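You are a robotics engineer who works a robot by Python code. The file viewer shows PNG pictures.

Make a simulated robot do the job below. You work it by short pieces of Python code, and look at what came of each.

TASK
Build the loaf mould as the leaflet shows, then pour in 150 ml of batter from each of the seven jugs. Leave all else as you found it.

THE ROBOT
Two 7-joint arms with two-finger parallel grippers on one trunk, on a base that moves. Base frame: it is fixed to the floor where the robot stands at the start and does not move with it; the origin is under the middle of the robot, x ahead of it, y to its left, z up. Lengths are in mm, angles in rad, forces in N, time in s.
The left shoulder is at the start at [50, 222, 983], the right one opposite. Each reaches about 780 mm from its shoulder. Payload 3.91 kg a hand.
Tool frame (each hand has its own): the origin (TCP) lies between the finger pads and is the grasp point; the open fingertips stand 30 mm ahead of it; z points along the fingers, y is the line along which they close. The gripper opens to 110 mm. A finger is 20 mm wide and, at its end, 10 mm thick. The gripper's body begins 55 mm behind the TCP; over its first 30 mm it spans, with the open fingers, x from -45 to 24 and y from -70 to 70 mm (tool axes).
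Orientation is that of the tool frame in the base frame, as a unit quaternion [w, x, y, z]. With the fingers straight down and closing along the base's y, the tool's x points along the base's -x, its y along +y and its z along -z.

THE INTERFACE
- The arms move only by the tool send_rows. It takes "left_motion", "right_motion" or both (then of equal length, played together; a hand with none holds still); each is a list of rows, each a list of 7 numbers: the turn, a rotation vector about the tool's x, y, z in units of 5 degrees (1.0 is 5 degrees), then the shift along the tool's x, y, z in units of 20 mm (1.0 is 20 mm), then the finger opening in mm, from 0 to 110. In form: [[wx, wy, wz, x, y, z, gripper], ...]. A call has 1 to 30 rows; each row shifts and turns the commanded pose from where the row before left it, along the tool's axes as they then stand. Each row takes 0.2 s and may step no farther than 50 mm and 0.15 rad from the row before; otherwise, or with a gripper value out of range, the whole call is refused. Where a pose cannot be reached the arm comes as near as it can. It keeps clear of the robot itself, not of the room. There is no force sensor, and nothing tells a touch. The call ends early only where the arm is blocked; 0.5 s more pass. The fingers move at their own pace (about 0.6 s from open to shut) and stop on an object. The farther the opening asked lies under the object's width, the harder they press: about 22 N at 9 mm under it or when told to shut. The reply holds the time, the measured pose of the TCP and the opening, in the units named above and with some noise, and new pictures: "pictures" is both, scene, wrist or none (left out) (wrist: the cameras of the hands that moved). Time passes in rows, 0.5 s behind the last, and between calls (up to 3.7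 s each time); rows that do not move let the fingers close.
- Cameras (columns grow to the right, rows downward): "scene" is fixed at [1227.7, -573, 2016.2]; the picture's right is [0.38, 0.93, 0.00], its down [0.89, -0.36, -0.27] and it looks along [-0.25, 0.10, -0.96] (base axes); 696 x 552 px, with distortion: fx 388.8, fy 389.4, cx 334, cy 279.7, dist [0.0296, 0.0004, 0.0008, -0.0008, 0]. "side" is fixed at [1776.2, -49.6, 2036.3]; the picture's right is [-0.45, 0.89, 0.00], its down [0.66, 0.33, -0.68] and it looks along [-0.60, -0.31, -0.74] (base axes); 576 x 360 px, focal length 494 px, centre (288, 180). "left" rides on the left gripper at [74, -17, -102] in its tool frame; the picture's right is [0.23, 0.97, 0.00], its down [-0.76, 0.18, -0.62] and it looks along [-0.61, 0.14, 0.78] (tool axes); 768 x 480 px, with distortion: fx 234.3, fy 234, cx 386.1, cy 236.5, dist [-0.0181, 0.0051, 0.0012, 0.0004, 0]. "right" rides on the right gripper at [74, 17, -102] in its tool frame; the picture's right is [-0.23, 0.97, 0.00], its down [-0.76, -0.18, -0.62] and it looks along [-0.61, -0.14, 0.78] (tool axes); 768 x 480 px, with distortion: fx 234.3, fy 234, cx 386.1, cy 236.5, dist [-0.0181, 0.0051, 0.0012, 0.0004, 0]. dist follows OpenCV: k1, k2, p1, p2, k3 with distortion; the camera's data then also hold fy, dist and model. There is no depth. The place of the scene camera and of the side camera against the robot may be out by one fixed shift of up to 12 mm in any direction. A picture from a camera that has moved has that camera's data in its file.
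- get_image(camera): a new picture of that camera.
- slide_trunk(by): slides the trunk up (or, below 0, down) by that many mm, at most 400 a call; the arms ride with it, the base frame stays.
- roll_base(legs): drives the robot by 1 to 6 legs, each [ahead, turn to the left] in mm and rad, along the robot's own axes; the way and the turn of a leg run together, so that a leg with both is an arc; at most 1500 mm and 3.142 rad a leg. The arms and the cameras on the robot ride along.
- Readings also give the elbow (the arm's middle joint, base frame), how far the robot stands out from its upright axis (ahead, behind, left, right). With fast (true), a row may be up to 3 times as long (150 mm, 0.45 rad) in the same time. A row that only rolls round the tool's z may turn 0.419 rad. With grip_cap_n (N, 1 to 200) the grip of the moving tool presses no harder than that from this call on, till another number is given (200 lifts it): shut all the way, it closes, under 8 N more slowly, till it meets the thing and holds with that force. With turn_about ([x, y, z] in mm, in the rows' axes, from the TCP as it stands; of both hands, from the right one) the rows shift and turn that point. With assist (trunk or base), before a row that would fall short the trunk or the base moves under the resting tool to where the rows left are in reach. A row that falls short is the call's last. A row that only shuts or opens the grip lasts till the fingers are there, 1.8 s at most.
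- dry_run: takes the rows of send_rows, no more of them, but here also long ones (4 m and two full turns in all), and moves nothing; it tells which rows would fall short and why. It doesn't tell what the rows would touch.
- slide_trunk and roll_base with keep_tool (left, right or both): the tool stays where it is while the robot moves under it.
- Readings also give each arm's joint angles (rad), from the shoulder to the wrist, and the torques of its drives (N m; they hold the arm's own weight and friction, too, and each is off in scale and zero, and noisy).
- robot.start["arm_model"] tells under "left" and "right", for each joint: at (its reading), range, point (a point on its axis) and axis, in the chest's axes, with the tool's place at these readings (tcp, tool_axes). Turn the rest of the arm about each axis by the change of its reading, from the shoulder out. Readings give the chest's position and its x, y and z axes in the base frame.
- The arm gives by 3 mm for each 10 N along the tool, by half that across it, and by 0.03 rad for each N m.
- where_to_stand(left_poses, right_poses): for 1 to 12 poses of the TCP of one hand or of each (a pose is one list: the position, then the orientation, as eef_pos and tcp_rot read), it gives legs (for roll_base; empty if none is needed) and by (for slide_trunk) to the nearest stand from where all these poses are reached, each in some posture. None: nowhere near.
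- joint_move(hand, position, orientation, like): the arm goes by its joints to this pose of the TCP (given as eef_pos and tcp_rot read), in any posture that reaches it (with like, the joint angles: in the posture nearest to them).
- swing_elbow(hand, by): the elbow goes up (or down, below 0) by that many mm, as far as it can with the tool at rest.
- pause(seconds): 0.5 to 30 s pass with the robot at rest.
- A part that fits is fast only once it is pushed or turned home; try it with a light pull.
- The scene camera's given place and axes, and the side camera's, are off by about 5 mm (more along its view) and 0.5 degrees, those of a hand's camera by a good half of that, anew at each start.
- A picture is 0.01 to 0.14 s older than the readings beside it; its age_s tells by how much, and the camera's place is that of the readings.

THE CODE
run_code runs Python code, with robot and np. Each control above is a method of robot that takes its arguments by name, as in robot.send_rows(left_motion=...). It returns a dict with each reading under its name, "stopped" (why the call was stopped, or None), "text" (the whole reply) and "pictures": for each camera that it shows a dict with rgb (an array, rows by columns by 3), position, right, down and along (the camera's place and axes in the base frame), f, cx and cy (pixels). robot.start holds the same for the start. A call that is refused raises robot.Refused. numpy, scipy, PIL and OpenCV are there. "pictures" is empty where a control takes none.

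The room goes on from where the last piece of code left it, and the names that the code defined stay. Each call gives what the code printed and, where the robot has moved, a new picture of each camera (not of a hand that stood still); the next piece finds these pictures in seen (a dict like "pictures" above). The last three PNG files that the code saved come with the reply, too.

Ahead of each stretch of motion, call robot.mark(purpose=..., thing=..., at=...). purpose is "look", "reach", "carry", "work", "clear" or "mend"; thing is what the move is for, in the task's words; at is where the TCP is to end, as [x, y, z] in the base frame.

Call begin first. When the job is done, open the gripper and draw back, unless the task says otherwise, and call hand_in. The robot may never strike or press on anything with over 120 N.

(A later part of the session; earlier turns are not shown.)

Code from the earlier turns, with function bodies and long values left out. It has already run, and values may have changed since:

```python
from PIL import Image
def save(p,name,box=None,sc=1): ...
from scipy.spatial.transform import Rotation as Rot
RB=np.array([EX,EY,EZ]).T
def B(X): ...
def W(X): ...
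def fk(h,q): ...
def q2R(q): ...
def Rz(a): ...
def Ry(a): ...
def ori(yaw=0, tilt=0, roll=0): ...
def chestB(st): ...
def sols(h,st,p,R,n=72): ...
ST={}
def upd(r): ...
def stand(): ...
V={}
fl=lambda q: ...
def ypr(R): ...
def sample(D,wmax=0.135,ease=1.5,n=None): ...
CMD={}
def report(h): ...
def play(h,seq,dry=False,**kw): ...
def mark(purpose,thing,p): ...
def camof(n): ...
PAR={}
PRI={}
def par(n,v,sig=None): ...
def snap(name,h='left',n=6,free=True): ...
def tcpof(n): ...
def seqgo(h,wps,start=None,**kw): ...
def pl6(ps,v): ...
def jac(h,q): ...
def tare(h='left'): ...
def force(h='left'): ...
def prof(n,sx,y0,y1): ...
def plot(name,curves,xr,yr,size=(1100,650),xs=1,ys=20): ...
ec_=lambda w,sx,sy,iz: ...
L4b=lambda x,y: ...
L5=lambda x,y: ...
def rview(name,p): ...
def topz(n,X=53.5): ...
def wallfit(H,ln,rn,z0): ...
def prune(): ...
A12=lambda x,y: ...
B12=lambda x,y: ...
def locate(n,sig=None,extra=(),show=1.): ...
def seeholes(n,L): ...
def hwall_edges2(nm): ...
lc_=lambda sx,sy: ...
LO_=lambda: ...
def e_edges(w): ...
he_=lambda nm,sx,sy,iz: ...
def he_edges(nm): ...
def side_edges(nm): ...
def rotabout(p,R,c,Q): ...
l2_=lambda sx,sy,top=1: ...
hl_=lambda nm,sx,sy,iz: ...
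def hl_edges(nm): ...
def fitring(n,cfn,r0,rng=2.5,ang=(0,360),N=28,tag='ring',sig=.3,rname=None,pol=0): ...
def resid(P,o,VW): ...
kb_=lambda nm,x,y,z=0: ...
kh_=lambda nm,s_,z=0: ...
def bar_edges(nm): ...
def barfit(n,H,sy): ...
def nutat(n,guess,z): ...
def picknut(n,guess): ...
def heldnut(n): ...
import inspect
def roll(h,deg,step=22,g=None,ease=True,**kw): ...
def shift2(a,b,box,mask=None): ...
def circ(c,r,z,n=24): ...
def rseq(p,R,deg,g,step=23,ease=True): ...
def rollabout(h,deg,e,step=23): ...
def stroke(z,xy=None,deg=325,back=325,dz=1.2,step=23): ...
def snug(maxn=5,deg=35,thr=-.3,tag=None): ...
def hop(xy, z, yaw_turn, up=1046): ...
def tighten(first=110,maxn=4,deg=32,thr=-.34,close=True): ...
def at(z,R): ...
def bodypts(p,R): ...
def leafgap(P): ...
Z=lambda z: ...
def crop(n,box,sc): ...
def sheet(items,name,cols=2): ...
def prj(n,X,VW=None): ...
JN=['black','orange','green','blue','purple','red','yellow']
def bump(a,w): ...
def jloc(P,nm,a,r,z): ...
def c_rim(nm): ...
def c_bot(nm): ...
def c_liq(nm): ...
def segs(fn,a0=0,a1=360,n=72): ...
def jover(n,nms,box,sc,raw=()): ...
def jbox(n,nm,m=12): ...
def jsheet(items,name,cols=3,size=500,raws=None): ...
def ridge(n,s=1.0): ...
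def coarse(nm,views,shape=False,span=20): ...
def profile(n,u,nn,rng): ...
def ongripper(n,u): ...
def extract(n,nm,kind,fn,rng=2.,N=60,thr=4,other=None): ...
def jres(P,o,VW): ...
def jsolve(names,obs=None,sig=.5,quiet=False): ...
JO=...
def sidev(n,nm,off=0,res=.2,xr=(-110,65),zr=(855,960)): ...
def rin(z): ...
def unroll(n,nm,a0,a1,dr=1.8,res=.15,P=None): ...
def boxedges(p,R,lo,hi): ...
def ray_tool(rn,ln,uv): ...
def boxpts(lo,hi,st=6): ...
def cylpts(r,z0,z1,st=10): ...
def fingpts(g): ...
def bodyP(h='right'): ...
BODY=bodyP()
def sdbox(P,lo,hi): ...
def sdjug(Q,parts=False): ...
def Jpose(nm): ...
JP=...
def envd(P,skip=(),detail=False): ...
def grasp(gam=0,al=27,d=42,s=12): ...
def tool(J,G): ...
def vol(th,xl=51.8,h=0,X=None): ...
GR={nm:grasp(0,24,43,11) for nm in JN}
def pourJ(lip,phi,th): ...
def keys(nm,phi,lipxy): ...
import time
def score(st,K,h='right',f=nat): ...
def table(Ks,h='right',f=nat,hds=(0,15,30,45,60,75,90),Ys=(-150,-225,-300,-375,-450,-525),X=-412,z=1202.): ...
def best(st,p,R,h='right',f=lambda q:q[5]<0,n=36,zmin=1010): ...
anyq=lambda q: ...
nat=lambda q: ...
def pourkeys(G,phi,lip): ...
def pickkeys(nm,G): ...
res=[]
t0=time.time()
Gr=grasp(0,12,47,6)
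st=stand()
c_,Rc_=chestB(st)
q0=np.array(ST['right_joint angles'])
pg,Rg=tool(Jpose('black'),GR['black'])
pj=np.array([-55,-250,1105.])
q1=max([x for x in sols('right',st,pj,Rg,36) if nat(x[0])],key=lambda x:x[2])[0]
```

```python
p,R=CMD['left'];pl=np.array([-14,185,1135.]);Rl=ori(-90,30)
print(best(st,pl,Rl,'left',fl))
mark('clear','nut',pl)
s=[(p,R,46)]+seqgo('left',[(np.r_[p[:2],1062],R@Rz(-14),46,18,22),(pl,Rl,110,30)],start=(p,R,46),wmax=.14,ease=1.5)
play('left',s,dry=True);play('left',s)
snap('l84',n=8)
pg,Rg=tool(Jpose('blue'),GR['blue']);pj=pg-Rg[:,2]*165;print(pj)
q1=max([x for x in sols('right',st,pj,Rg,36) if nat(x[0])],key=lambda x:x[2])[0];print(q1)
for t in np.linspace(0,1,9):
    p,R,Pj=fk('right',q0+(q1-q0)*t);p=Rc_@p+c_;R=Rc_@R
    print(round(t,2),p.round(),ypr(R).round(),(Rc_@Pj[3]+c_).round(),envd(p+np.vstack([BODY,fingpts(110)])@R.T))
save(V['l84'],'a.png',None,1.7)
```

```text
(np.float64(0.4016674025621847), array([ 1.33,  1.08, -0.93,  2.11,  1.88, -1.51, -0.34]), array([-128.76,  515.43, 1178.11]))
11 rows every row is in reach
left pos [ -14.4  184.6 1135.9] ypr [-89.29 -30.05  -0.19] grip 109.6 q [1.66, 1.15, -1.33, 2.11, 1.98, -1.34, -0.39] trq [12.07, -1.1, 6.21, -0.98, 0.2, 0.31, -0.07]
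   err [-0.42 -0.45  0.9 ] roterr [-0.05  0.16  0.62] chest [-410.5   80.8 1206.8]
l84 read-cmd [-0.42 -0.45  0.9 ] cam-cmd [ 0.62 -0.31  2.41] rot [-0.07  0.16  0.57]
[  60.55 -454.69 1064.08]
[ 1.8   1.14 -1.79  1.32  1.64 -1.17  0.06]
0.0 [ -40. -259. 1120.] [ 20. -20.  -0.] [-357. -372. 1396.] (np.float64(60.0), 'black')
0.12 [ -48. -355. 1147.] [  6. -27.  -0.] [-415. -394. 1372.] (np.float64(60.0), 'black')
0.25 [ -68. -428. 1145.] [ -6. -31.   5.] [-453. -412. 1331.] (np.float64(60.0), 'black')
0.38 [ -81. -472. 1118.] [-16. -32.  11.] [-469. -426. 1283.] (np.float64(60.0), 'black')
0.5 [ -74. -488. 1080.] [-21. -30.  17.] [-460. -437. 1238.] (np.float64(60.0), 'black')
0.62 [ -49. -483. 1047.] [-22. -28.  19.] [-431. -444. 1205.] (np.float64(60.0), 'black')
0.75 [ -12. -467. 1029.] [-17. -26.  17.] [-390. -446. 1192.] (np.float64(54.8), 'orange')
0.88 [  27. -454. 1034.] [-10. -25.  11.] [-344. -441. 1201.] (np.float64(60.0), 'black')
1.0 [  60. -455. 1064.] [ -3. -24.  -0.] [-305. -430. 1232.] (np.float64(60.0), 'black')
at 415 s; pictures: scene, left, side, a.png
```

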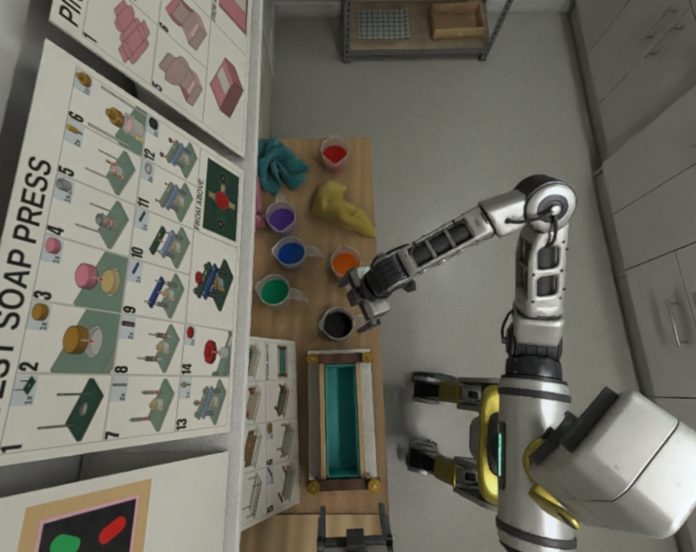

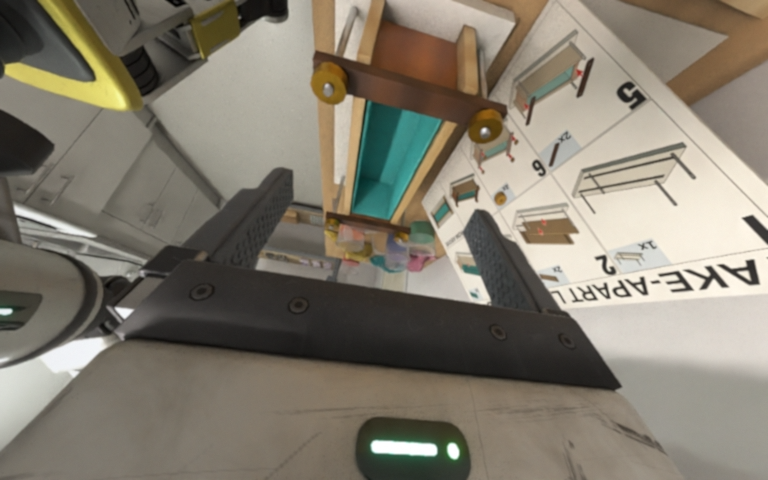

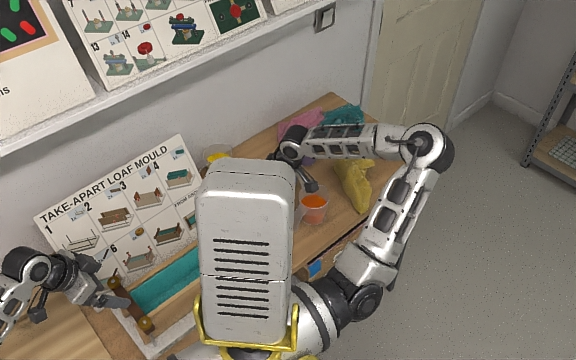

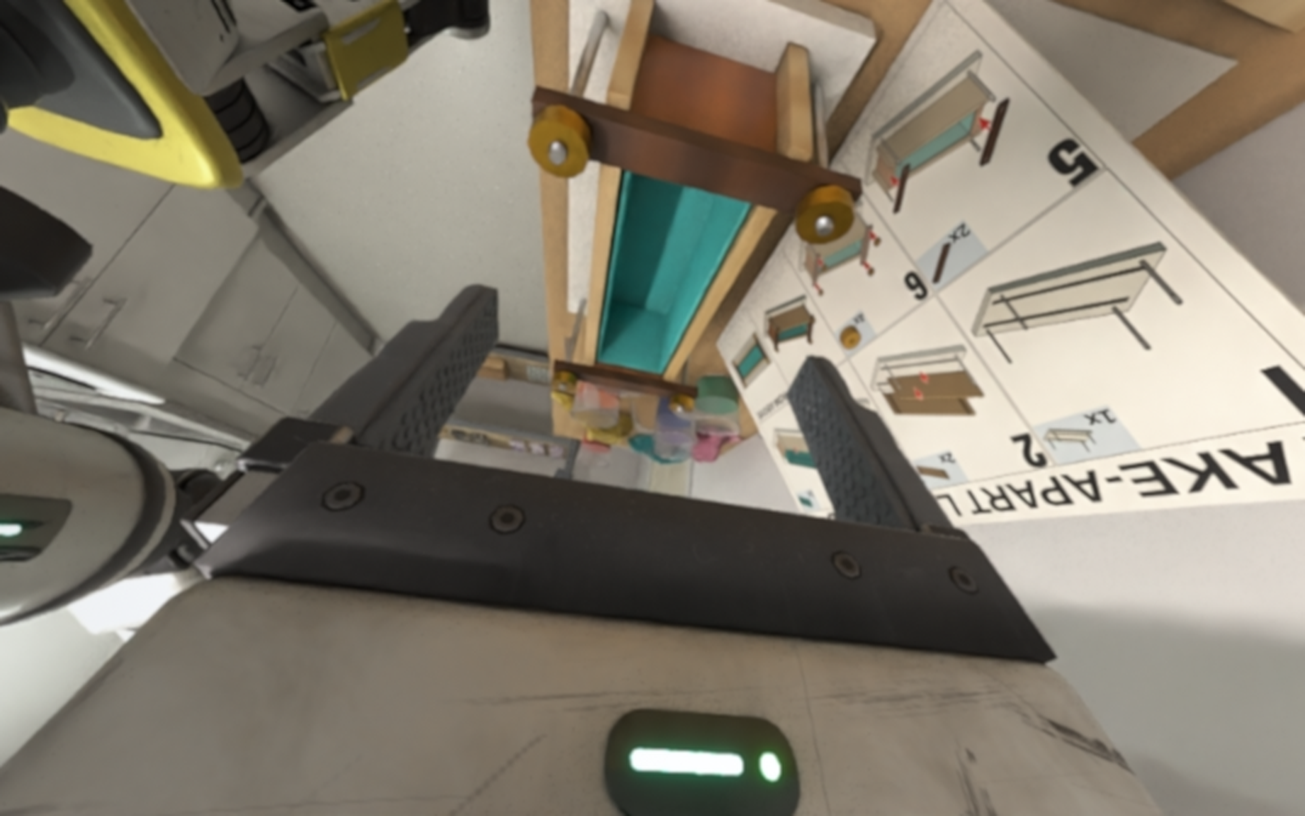

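```python
def quatW(R): x,y,z,w=Rot.from_matrix(RB@R).as_quat();return [float(v) for v in(w,x,y,z)]
pj=pg-Rg[:,2]*172
mark('reach','jug of blue batter',pg)
r=upd(robot.joint_move(hand='right',position=[float(x) for x in W(pj)],orientation=quatW(Rg),like=[float(x) for x in q1]))
print(r['stopped'],r['time']);CMD['right']=(pj,Rg);report('right');print(B(ST['right_elbow']))
snap('r85','right',6)
jsheet([('r85',nm) for nm in('blue','green','purple')],'a.png',3,520)
```

```text
None 419.2
right pos [  59.4 -454.  1069.8] ypr [ -3.29 -24.04   0.31] grip 110.1 q [1.72, 1.15, -1.66, 1.31, 1.6, -1.21, 0.05] trq [12.25, -2.34, 6.29, 0.16, 0.02, 0.25, 0.06]
   err [ 1.7   0.49 -0.68] roterr [ 0.28 -0.05 -0.05] chest [-410.5   80.8 1206.3]
[-305.78 -430.21 1225.7 ]
r85 read-cmd [ 1.7   0.49 -0.68] cam-cmd [-0.63 -0.14 -0.37] rot [ 0.29 -0.15 -0.03]
at 419 s; pictures: scene, right, side, a.png
```

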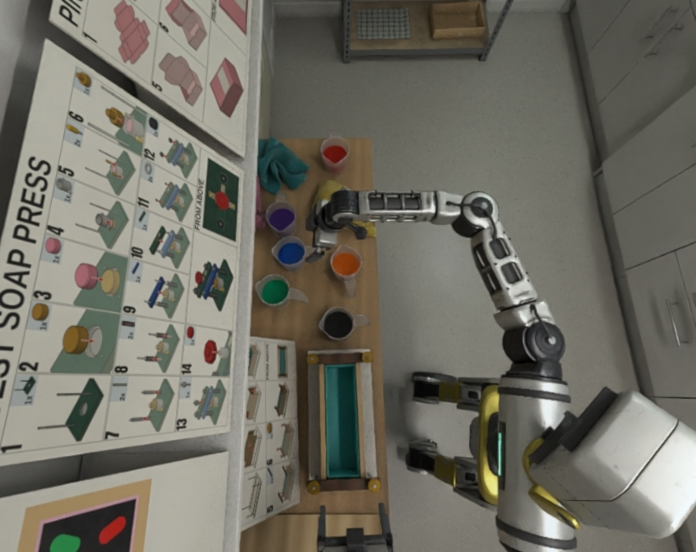

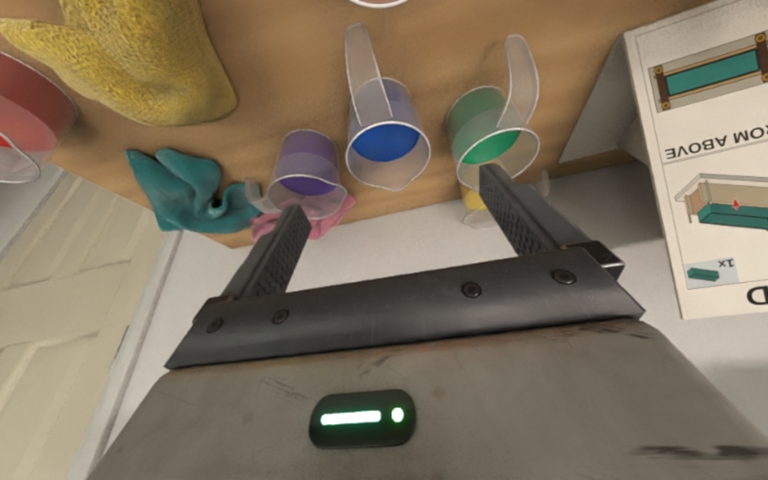

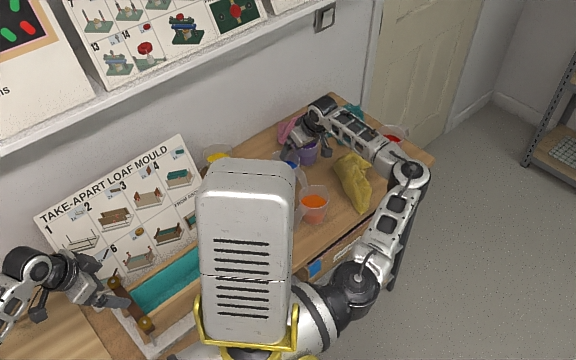

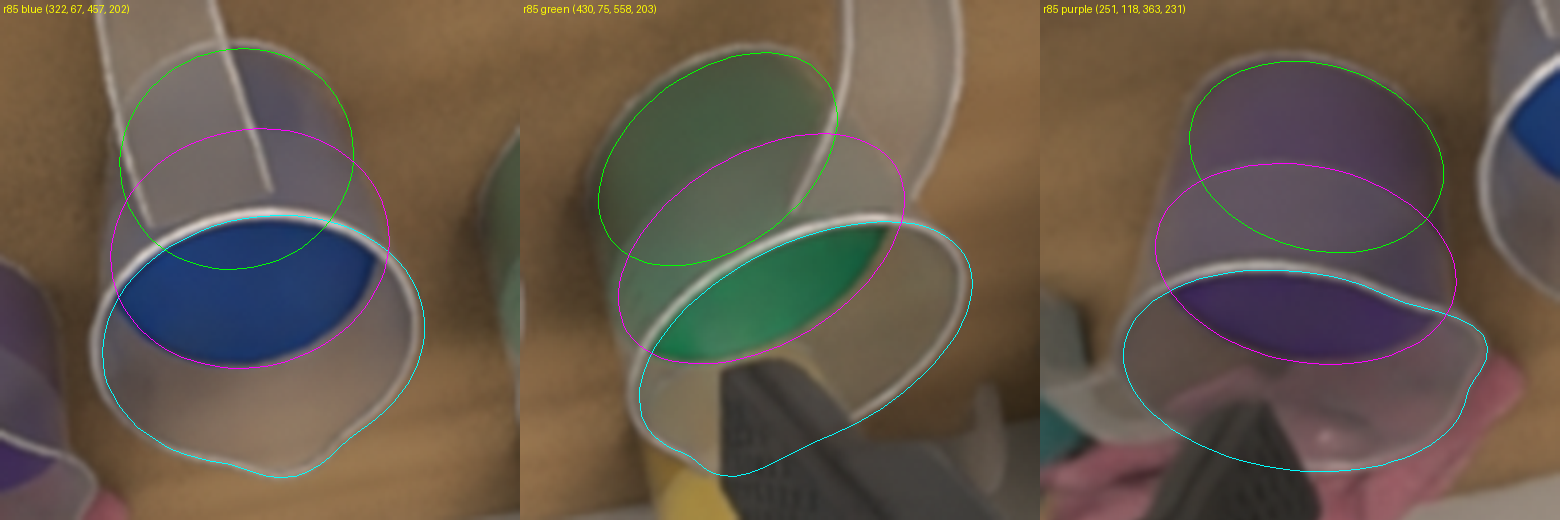

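```python
def refit(n,nms,sig=1.5,rs=.15,liq=True):
    global JO
    PRI['v_'+n]=(np.zeros(6),np.array([sig]*3+[rs]*3))
    for rng in(3.5,1.8):
        JO=[o for o in JO if o['n']!=n]
        for nm in nms:
            extract(n,nm,'ridge',c_rim(nm),rng)
            if liq: extract(n,nm,'edge',c_liq(nm),rng,other=[c_rim(nm)],thr=6)
        jsolve(['v_'+n],[o for o in JO if o['n']==n],quiet=True)
    t,Rt=tcpof(n);h=camof(n);print(n,'tcp-cmd',(t-CMD[h][0]).round(2),np.degrees(Rot.from_matrix(Rt@CMD[h][1].T).as_rotvec()).round(2));return t,Rt
t,Rt=refit('r85',['blue','green','purple'])
jsheet([('r85',nm) for nm in('blue','green','purple')],'a.png',3,520)
```

```text
r85 tcp-cmd [0.52 2.09 0.73] [ 0.18 -0.23  0.02]
at 419 s; pictures: a.png
```

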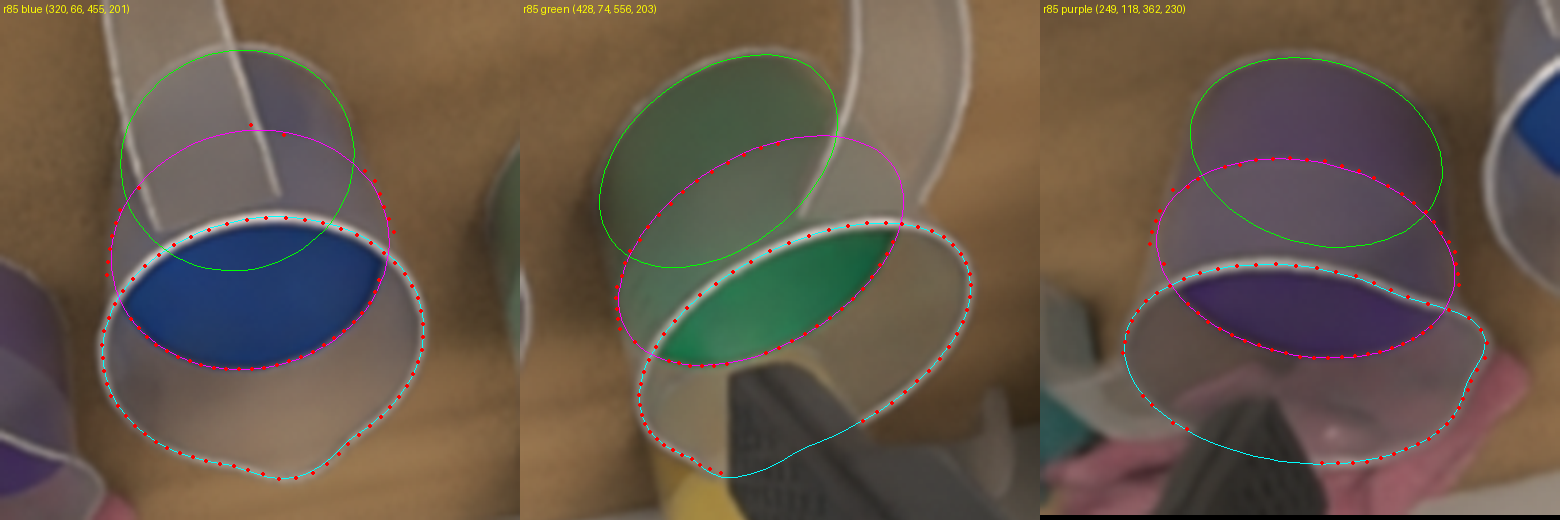

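```python
OFF=np.array([.5,1.6,.5])
tg=pg-OFF
s=seqgo('right',[(tg-Rg[:,2]*70,Rg,102,30,20),(tg,Rg,102,17)],ease=1.5)
print(len(s),[envd(x[0]+OFF+np.vstack([BODY,fingpts(x[2])])@x[1].T,('blue',)) for x in s[-4:]])
play('right',s,dry=True);play('right',s);tare('right')
snap('r86','right',6)
t,Rt=refit('r86',['blue'])
jsheet([('r86','blue')],'a.png',1,1000)
```

```text
9 [(np.float64(18.4), 'purple'), (np.float64(15.7), 'purple'), (np.float64(11.0), 'orange'), (np.float64(6.0), 'orange')]
9 rows every row is in reach
right pos [ 125.9 -459.5  913.7] ypr [ -3.11 -23.94  -0.09] grip 101.8 q [1.37, 0.8, -1.66, 0.77, 1.72, -0.9, -0.18] trq [14.72, 0.67, 4.53, -0.22, 0.05, 0.38, 0.0]
   err [-1.14  0.41  0.85] roterr [-0.08  0.07 -0.03] chest [-410.5   80.8 1206.8]
r86 read-cmd [-1.14  0.41  0.85] cam-cmd [ 0.11  0.65 -0.39] rot [-0.15  0.09 -0.06]
r86 tcp-cmd [-0.27  1.38  0.96] [-0.05  0.14 -0.02]
at 421 s; pictures: scene, right, side, a.png
```

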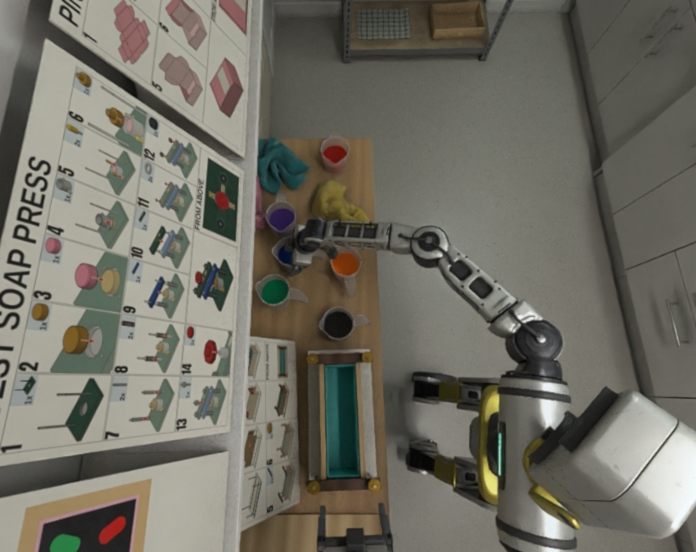

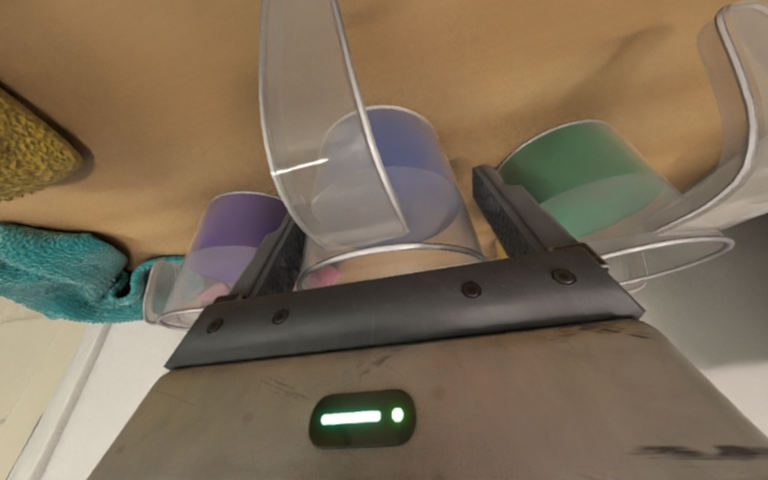

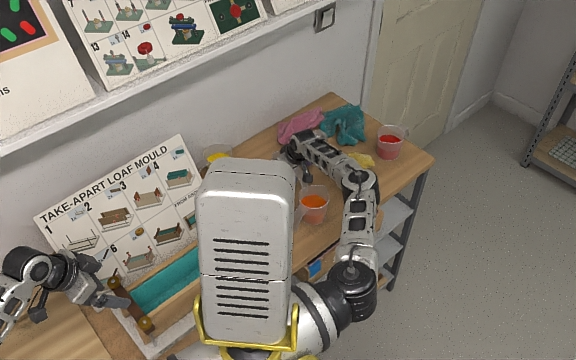

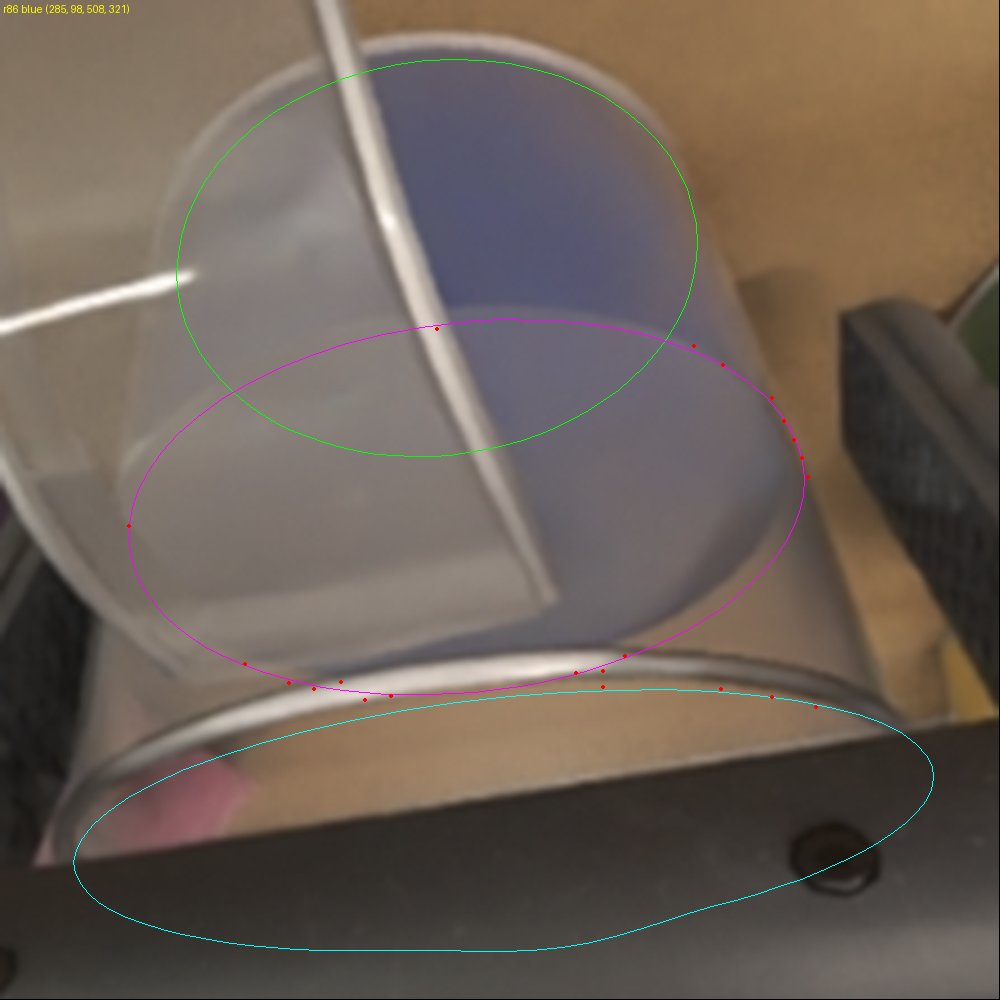

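```python
def ongripper(n,u):
    if n[0]=='l': return u[1]>258+ (u[0]-185)*.15 and 110<u[0]<625 or u[1]>330 and 40<u[0]<680 or (275<u[0]<495 and u[1]>176 and abs(u[0]-385)>5 and V[n].get('grip',0)<60)
    if n[0]=='r': return u[1]>294-(u[0]-200)*.125 and 160<u[0]<650
    return False
par('jf',[39.5,863.8],[2,1])
def c_bot(nm): return lambda P,a:jloc(P,nm,a,P['jf'][0],P['jf'][1])
n='r86';PRI['v_'+n]=(np.zeros(6),np.array([3.]*3+[.15]*3))
for rng in(8,4,2):
    JO=[o for o in JO if o['n']!=n]
    for nm in('blue','green'):
        extract(n,nm,'ridge',c_rim(nm),rng,thr=3);extract(n,nm,'edge',c_liq(nm),min(rng,5),other=[c_rim(nm)],thr=1.5)
    jsolve(['v_'+n],[o for o in JO if o['n']==n],quiet=True)
    t,Rt=tcpof(n);print(PAR['v_'+n].round(2),(t-CMD['right'][0]).round(2))
jsheet([('r86','blue'),('r86','green')],'a.png',2,800)
```

```text
[ 2.56  2.43 -1.11  0.23  0.    0.02] [0.18 2.65 2.61]
[ 2.81  2.28 -0.96  0.05 -0.05 -0.01] [0.47 2.69 2.76]
[ 2.73  2.44 -1.05  0.12 -0.05 -0.02] [0.37 2.64 2.8 ]
at 421 s; pictures: a.png
```

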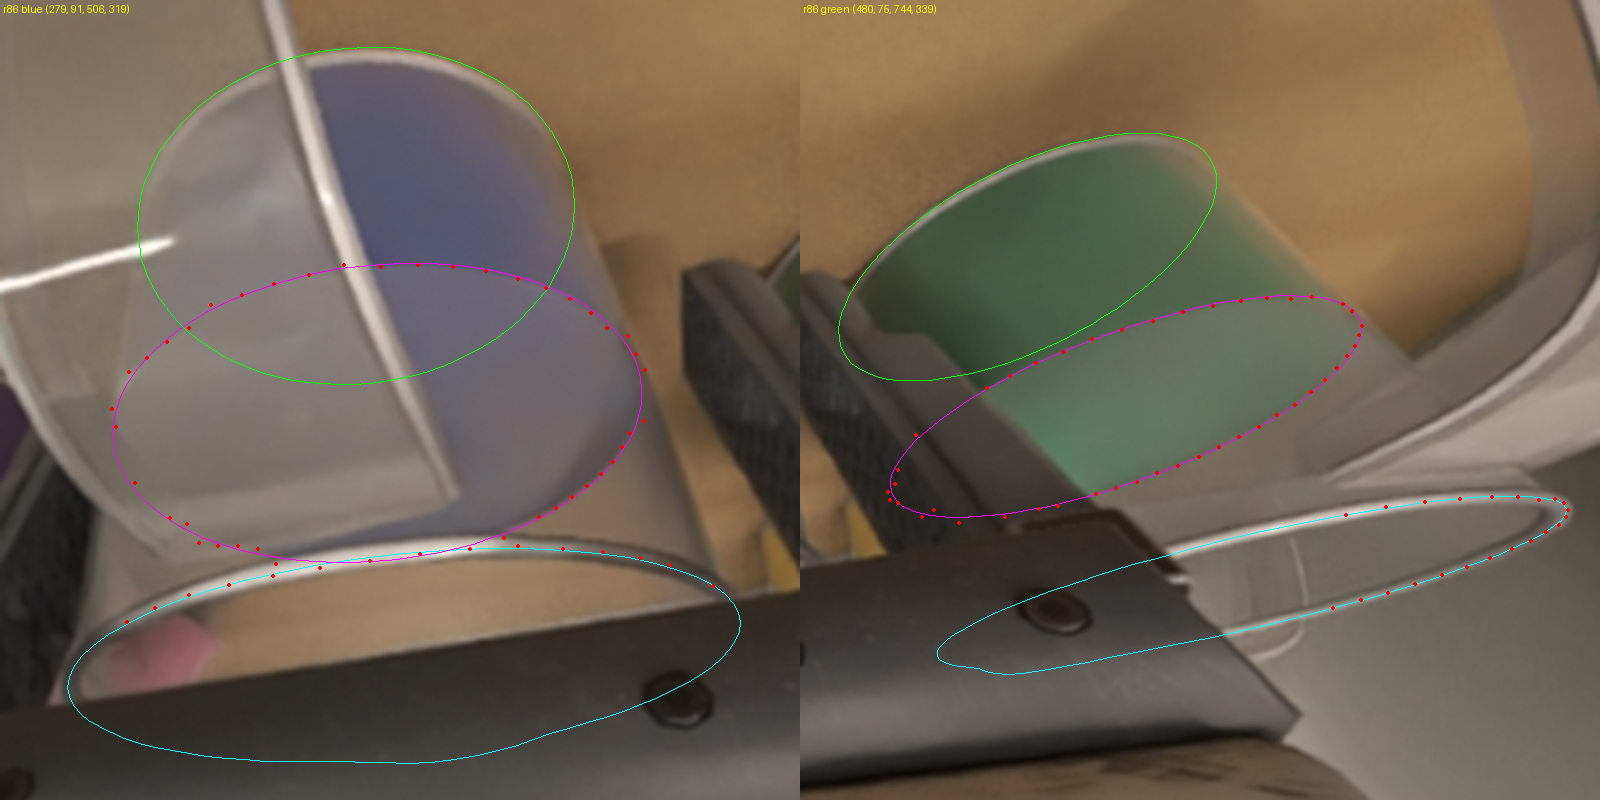

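```python
OFF=np.array([.4,2.4,2.5]);tg=pg-OFF
play('right',[(tg,Rg,102),(tg,Rg,0)]);force('right')
snap('r87','right',6,free=False)
def held(J,G,g=86):
    p,R=tool(J,G);return np.vstack([J[0]+JP@J[1].T,p+np.vstack([BODY,fingpts(g)])@R.T])
def lipz(G,lip,phi,th,cl=12):
    for z in np.arange(990,1100,1.):
        if envd(held(pourJ(np.r_[lip,z],phi,th),G),JN)[0]>=cl: return z
for th in(0,15,28,33,37,42,48,54,60,65): print(th,[lipz(GR['blue'],lp,ph,th) for lp,ph in(((0,-20),90),((0,-50),90),((0,-85),90),((-12,-85),55),((-18,-90),25))])
save(V['r87'],'a.png',(230,60,630,320),3.6)
```

```text
right pos [ 127.5 -460.7  912. ] ypr [ -3.03 -24.05  -0.17] grip 86.2 q [1.36, 0.8, -1.66, 0.76, 1.72, -0.89, -0.19] trq [14.95, 1.13, 4.3, -0.13, 0.09, 0.25, 0.03]
   err [0.38 0.   1.15] roterr [-0.16 -0.04  0.02] chest [-410.5   80.8 1206.8]
   hand pushes with N [-3.3  1.3  1.3] Nm [-0.17 -0.34 -0.1 ]
r87 read-cmd [0.38 0.   1.15] cam-cmd [-0.22  0.36  1.  ] rot [-0.2  -0.04 -0.05]
0 [np.float64(1073.0), np.float64(1085.0), np.float64(1085.0), None, None]
15 [np.float64(1062.0), np.float64(1067.0), np.float64(1076.0), np.float64(1089.0), np.float64(1093.0)]
28 [np.float64(1049.0), np.float64(1055.0), np.float64(1069.0), np.float64(1084.0), np.float64(1086.0)]
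33 [np.float64(1043.0), np.float64(1051.0), np.float64(1065.0), np.float64(1082.0), np.float64(1082.0)]
37 [np.float64(1038.0), np.float64(1048.0), np.float64(1061.0), np.float64(1078.0), np.float64(1078.0)]
42 [np.float64(1032.0), np.float64(1045.0), np.float64(1055.0), np.float64(1074.0), np.float64(1073.0)]
48 [np.float64(1024.0), np.float64(1043.0), np.float64(1048.0), np.float64(1067.0), np.float64(1066.0)]
54 [np.float64(1015.0), np.float64(1039.0), np.float64(1039.0), np.float64(1059.0), np.float64(1059.0)]
60 [np.float64(1007.0), np.float64(1032.0), np.float64(1029.0), np.float64(1051.0), np.float64(1051.0)]
65 [np.float64(999.0), np.float64(1025.0), np.float64(1020.0), np.float64(1044.0), np.float64(1044.0)]
at 422 s; pictures: scene, right, side, a.png
```

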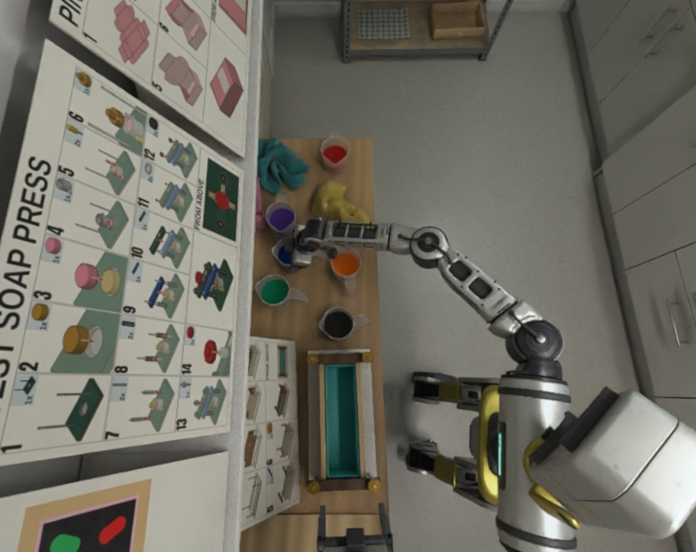

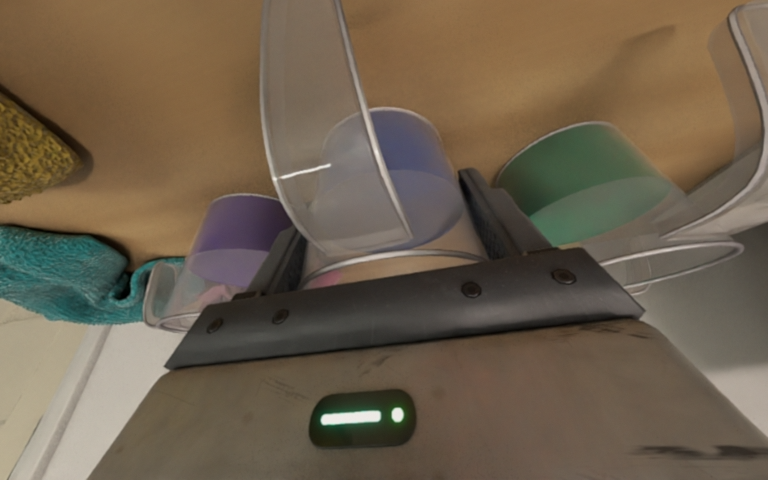

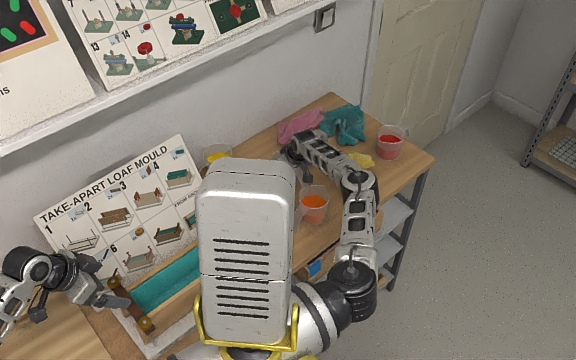

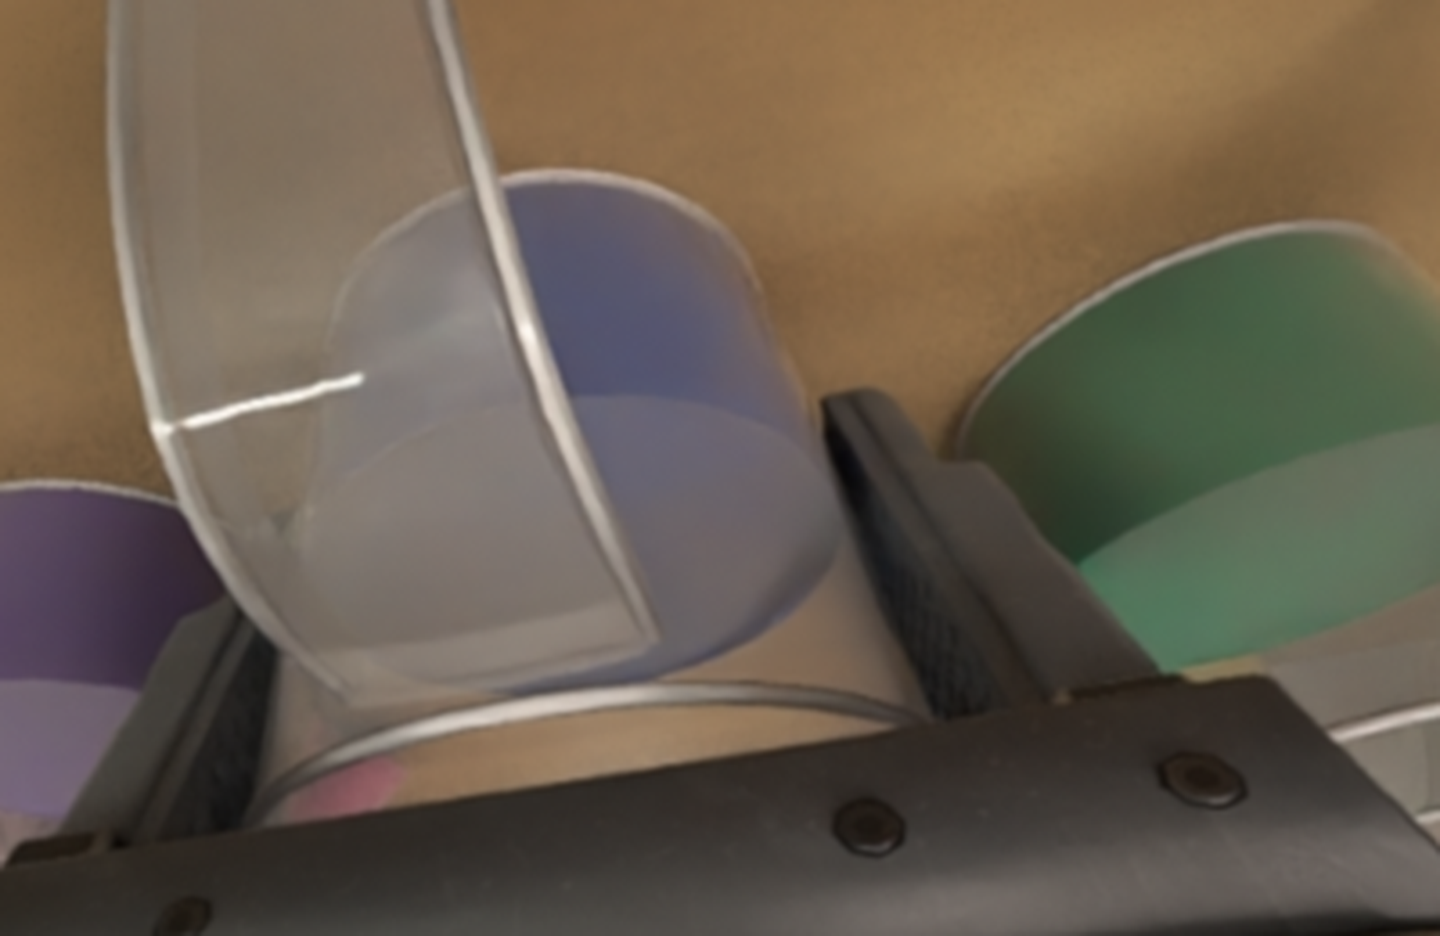

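```python
def Jof(x): return np.array(x[:3],float),Rz(x[3])@Ry(x[4])
def xlip(lip,phi,th): J=pourJ(lip,phi,th);return np.r_[J[0],phi,th]
def jdense(x0,wps,G,g=0):
    X=[np.array(x0,float)]+[np.array(w[0],float) for w in wps];sp=[w[1] for w in wps];rad=[0]+[w[2] for w in wps];n=len(wps)
    L=[max(np.linalg.norm(X[i+1][:3]-X[i][:3]),1e-3) for i in range(n)];at=lambda i,t:X[i]+(X[i+1]-X[i])*t;out=[]
    for i in range(n):
        t0=0 if i==0 else min(rad[i]/L[i],.5);t1=1 if i==n-1 else 1-min(rad[i+1]/L[i],.5)
        out+=[(at(i,t),sp[i]) for t in np.linspace(t0,t1,24)]
        if i<n-1 and rad[i+1]>0:
            a,b,c=at(i,t1),at(i,1),at(i+1,min(rad[i+1]/L[i+1],.5))
            out+=[((1-t)**2*a+2*t*(1-t)*b+t*t*c,sp[i]*(1-t)+sp[i+1]*t) for t in np.linspace(0,1,14)[1:-1]]
    D=[]
    for x,v in out: p,R=tool(Jof(x),G);D.append((p-OFF,R,g,v))
    return D
def Jfrom(p,R,G): Rj=R@G[1].T;return p+OFF-Rj@G[0],Rj
def clr(s,G,nm,k=0): return [envd(held(Jfrom(x[0],x[1],G),G),(nm,'bench'))  for x in s[k:]]
def show(c): print(' '.join('%d%s'%(a,b[:2]) for a,b in c))
LZ=lambda th:np.interp(th,[0,15,28,37,48,60,66],[1076,1065,1052,1041,1027,1010,1002])
def x0of(nm): j=PAR['j_'+nm];return np.r_[j[:2],946.3,j[2],0]
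nm='blue';G=GR[nm];x0=x0of(nm);LP=np.array([0,-15.]);PH=90
xe=xlip(np.r_[LP,LZ(28)],PH,28)
wps=[(x0+[0,0,112,0,0],22,45),(np.r_[25,-215,1112,62,4],38,70),(xe,30,0)]
s=sample(jdense(x0,wps,G),wmax=.125,ease=2.5);print(len(s));show(clr(s,G,nm))
play('right',s,dry=True)
```

```text
21
10or 17pu 15pu 13pu 29pu 38gr 40gr 43gr 48gr 56gr 60pu 60pu 60or 45mo 26mo 13mo 8mo 11mo 14mo 16mo 15mo
21 rows every row is in reach
at 422 s; pictures: scene, side
```

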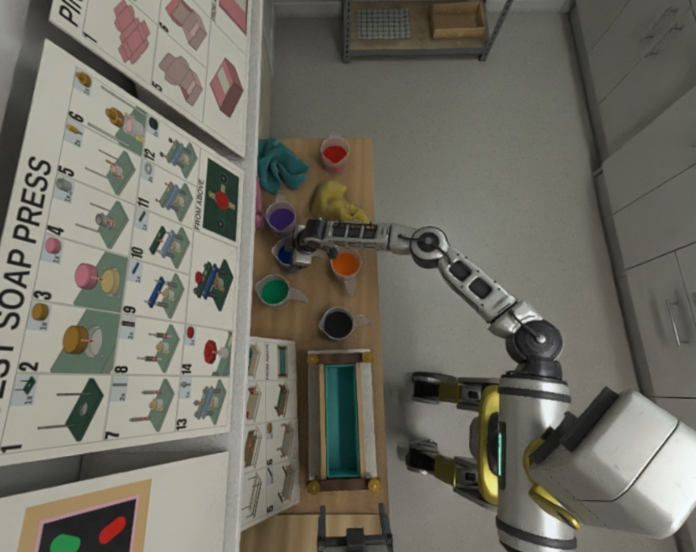

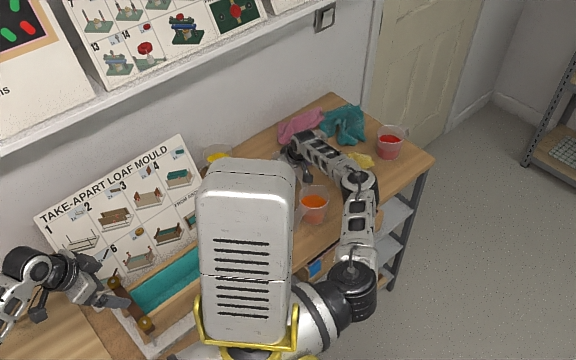

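```python
wps=[(x0+[0,0,112,0,0],22,45),(np.r_[12,-150,1118,76,8],38,60),(xe,26,0)]
s=sample(jdense(x0,wps,G),wmax=.125,ease=2.5);print(len(s));show(clr(s,G,nm))
mark('carry','jug of blue batter',s[-1][0])
play('right',s);force('right');print(B(ST['right_elbow']))
snap('r88','right',6);snap('l88','left',6,free=False)
save(V['r88'],'a.png',(230,60,630,320),3.6);save(V['l88'],'b.png',(280,90,480,290),5)
```

```text
21
10or 17pu 15pu 13pu 29pu 37gr 38gr 41gr 46gr 53gr 59gr 60or 58mo 35mo 20mo 16mo 16mo 14mo 16mo 17mo 15mo
right pos [  -1.4  -83.6 1047. ] ypr [90.19  4.09  0.08] grip 86.2 q [1.79, 0.49, -1.73, 1.75, 1.72, -1.55, -0.51] trq [15.02, -0.64, 6.76, -0.77, -0.06, -0.14, 0.04]
   err [-1.04 -0.37 -0.2 ] roterr [-0.09  0.08  0.18] chest [-410.    80.5 1201.3]
   hand pushes with N [4.3 4.9 5.2] Nm [-1.26  0.99 -0.1 ]
[-157.51 -315.54 1258.2 ]
r88 read-cmd [-1.04 -0.37 -0.2 ] cam-cmd [-0.4   0.02 -0.34] rot [-0.05  0.09  0.18]
l88 read-cmd [0.37 0.27 0.6 ] cam-cmd [1.26 0.54 2.48] rot [0.03 0.11 0.46]
at 427 s; pictures: scene, right, side, a.png, b.png
```

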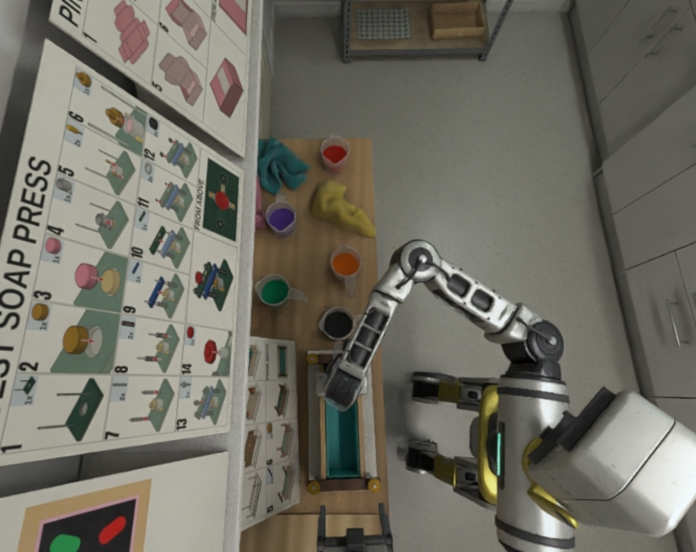

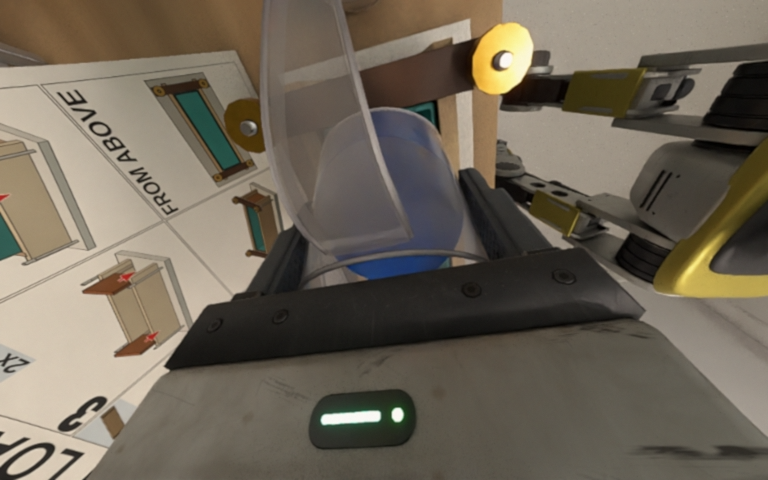

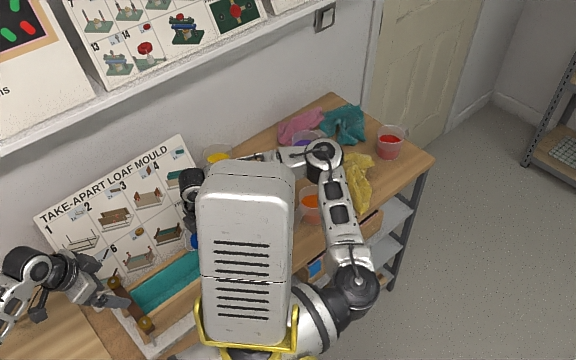

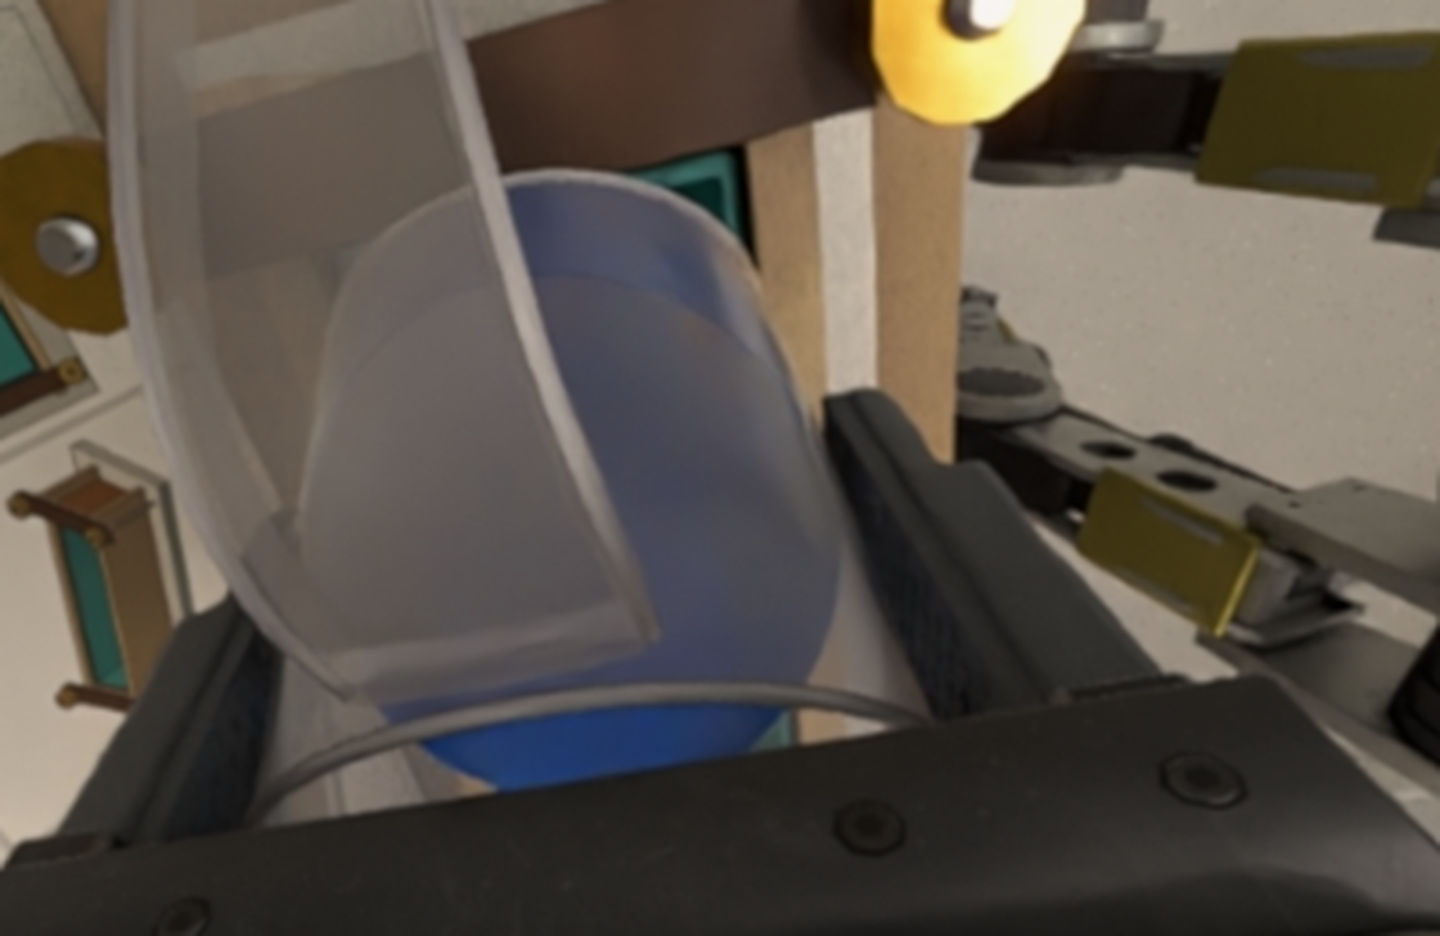

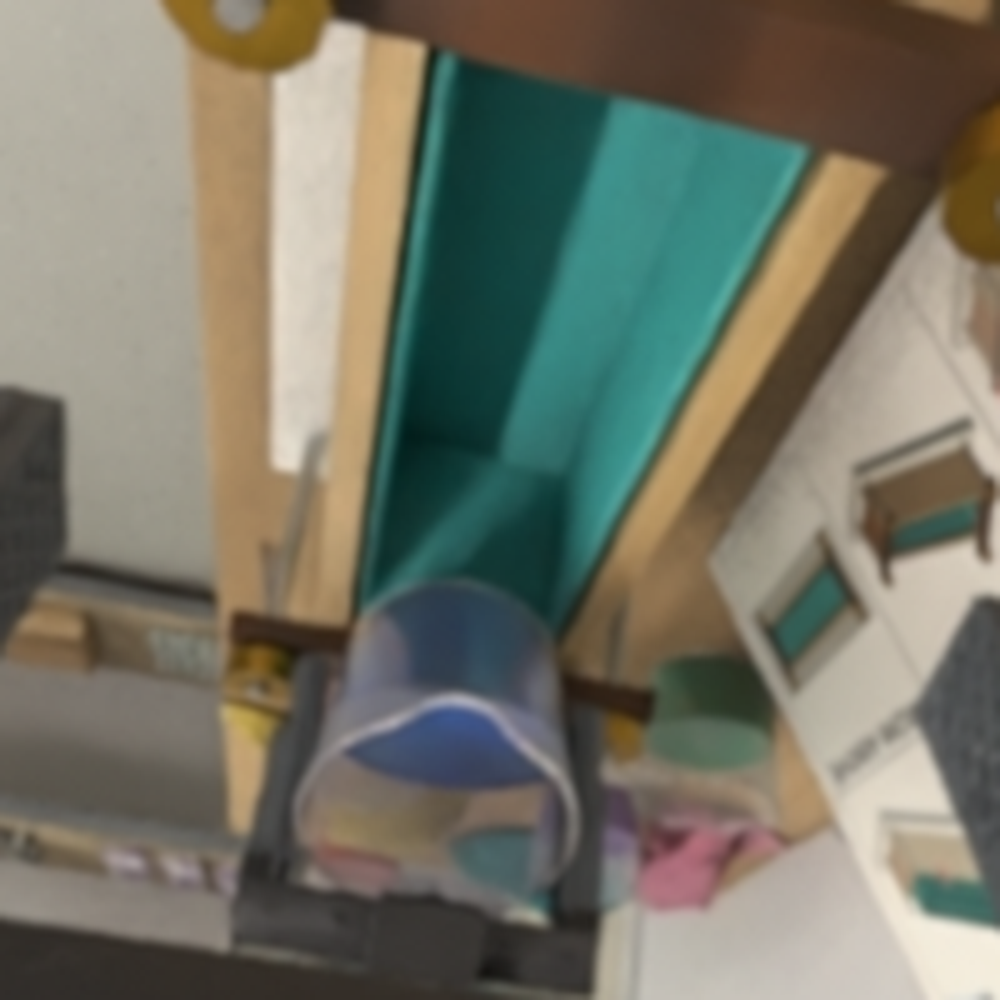

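```python
def tiltseq(ths,G,lp,ph,LZ=LZ):
    out=[]
    for th in ths: p,R=tool(pourJ(np.r_[lp,LZ(th)],ph,th),G);out.append((p-OFF,R,0))
    return out
ths=[30,33,35.5]+list(np.arange(37,54.01,1.0))
s=tiltseq(ths,G,LP,PH);show(clr(s,G,nm))
mark('work','jug of blue batter',s[-1][0])
r=play('right',s,pictures='none');print(r['time'])
SEQ=[]
for i in range(3):
    a=robot.get_image(camera='left');b=robot.get_image(camera='right');SEQ.append((a.get('time'),a['pictures']['left'],b['pictures']['right']));print(a['text'][:60])
M=Image.new('RGB',(1500,1000))
for i,(t_,a,b) in enumerate(SEQ):
    M.paste(Image.fromarray(a['rgb']).crop((310,130,450,270)).resize((500,500),Image.LANCZOS),(i*500,0));M.paste(Image.fromarray(b['rgb']).crop((290,90,490,290)).resize((500,500),Image.LANCZOS),(i*500,500))
M.save('a.png')
```

```text
15mo 14mo 14mo 14mo 14mo 14mo 14mo 14mo 14mo 14mo 14mo 14mo 14mo 14mo 14mo 14mo 14mo 14mo 14mo 14mo 14mo
right pos [   0.5  -77.8 1044.2] ypr [90.04 29.84  0.28] grip 86.1 q [1.88, 0.19, -1.92, 1.63, 1.67, -1.77, -0.39] trq [15.16, 0.53, 5.77, -1.03, -0.19, -0.71, 0.02]
   err [ 0.94 -0.17  1.39] roterr [ 0.16  0.24 -0.1 ] chest [-409.4   81.4 1201.2]
431.8
taken
taken
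taken
at 432 s; pictures: scene, right, side, a.png
```

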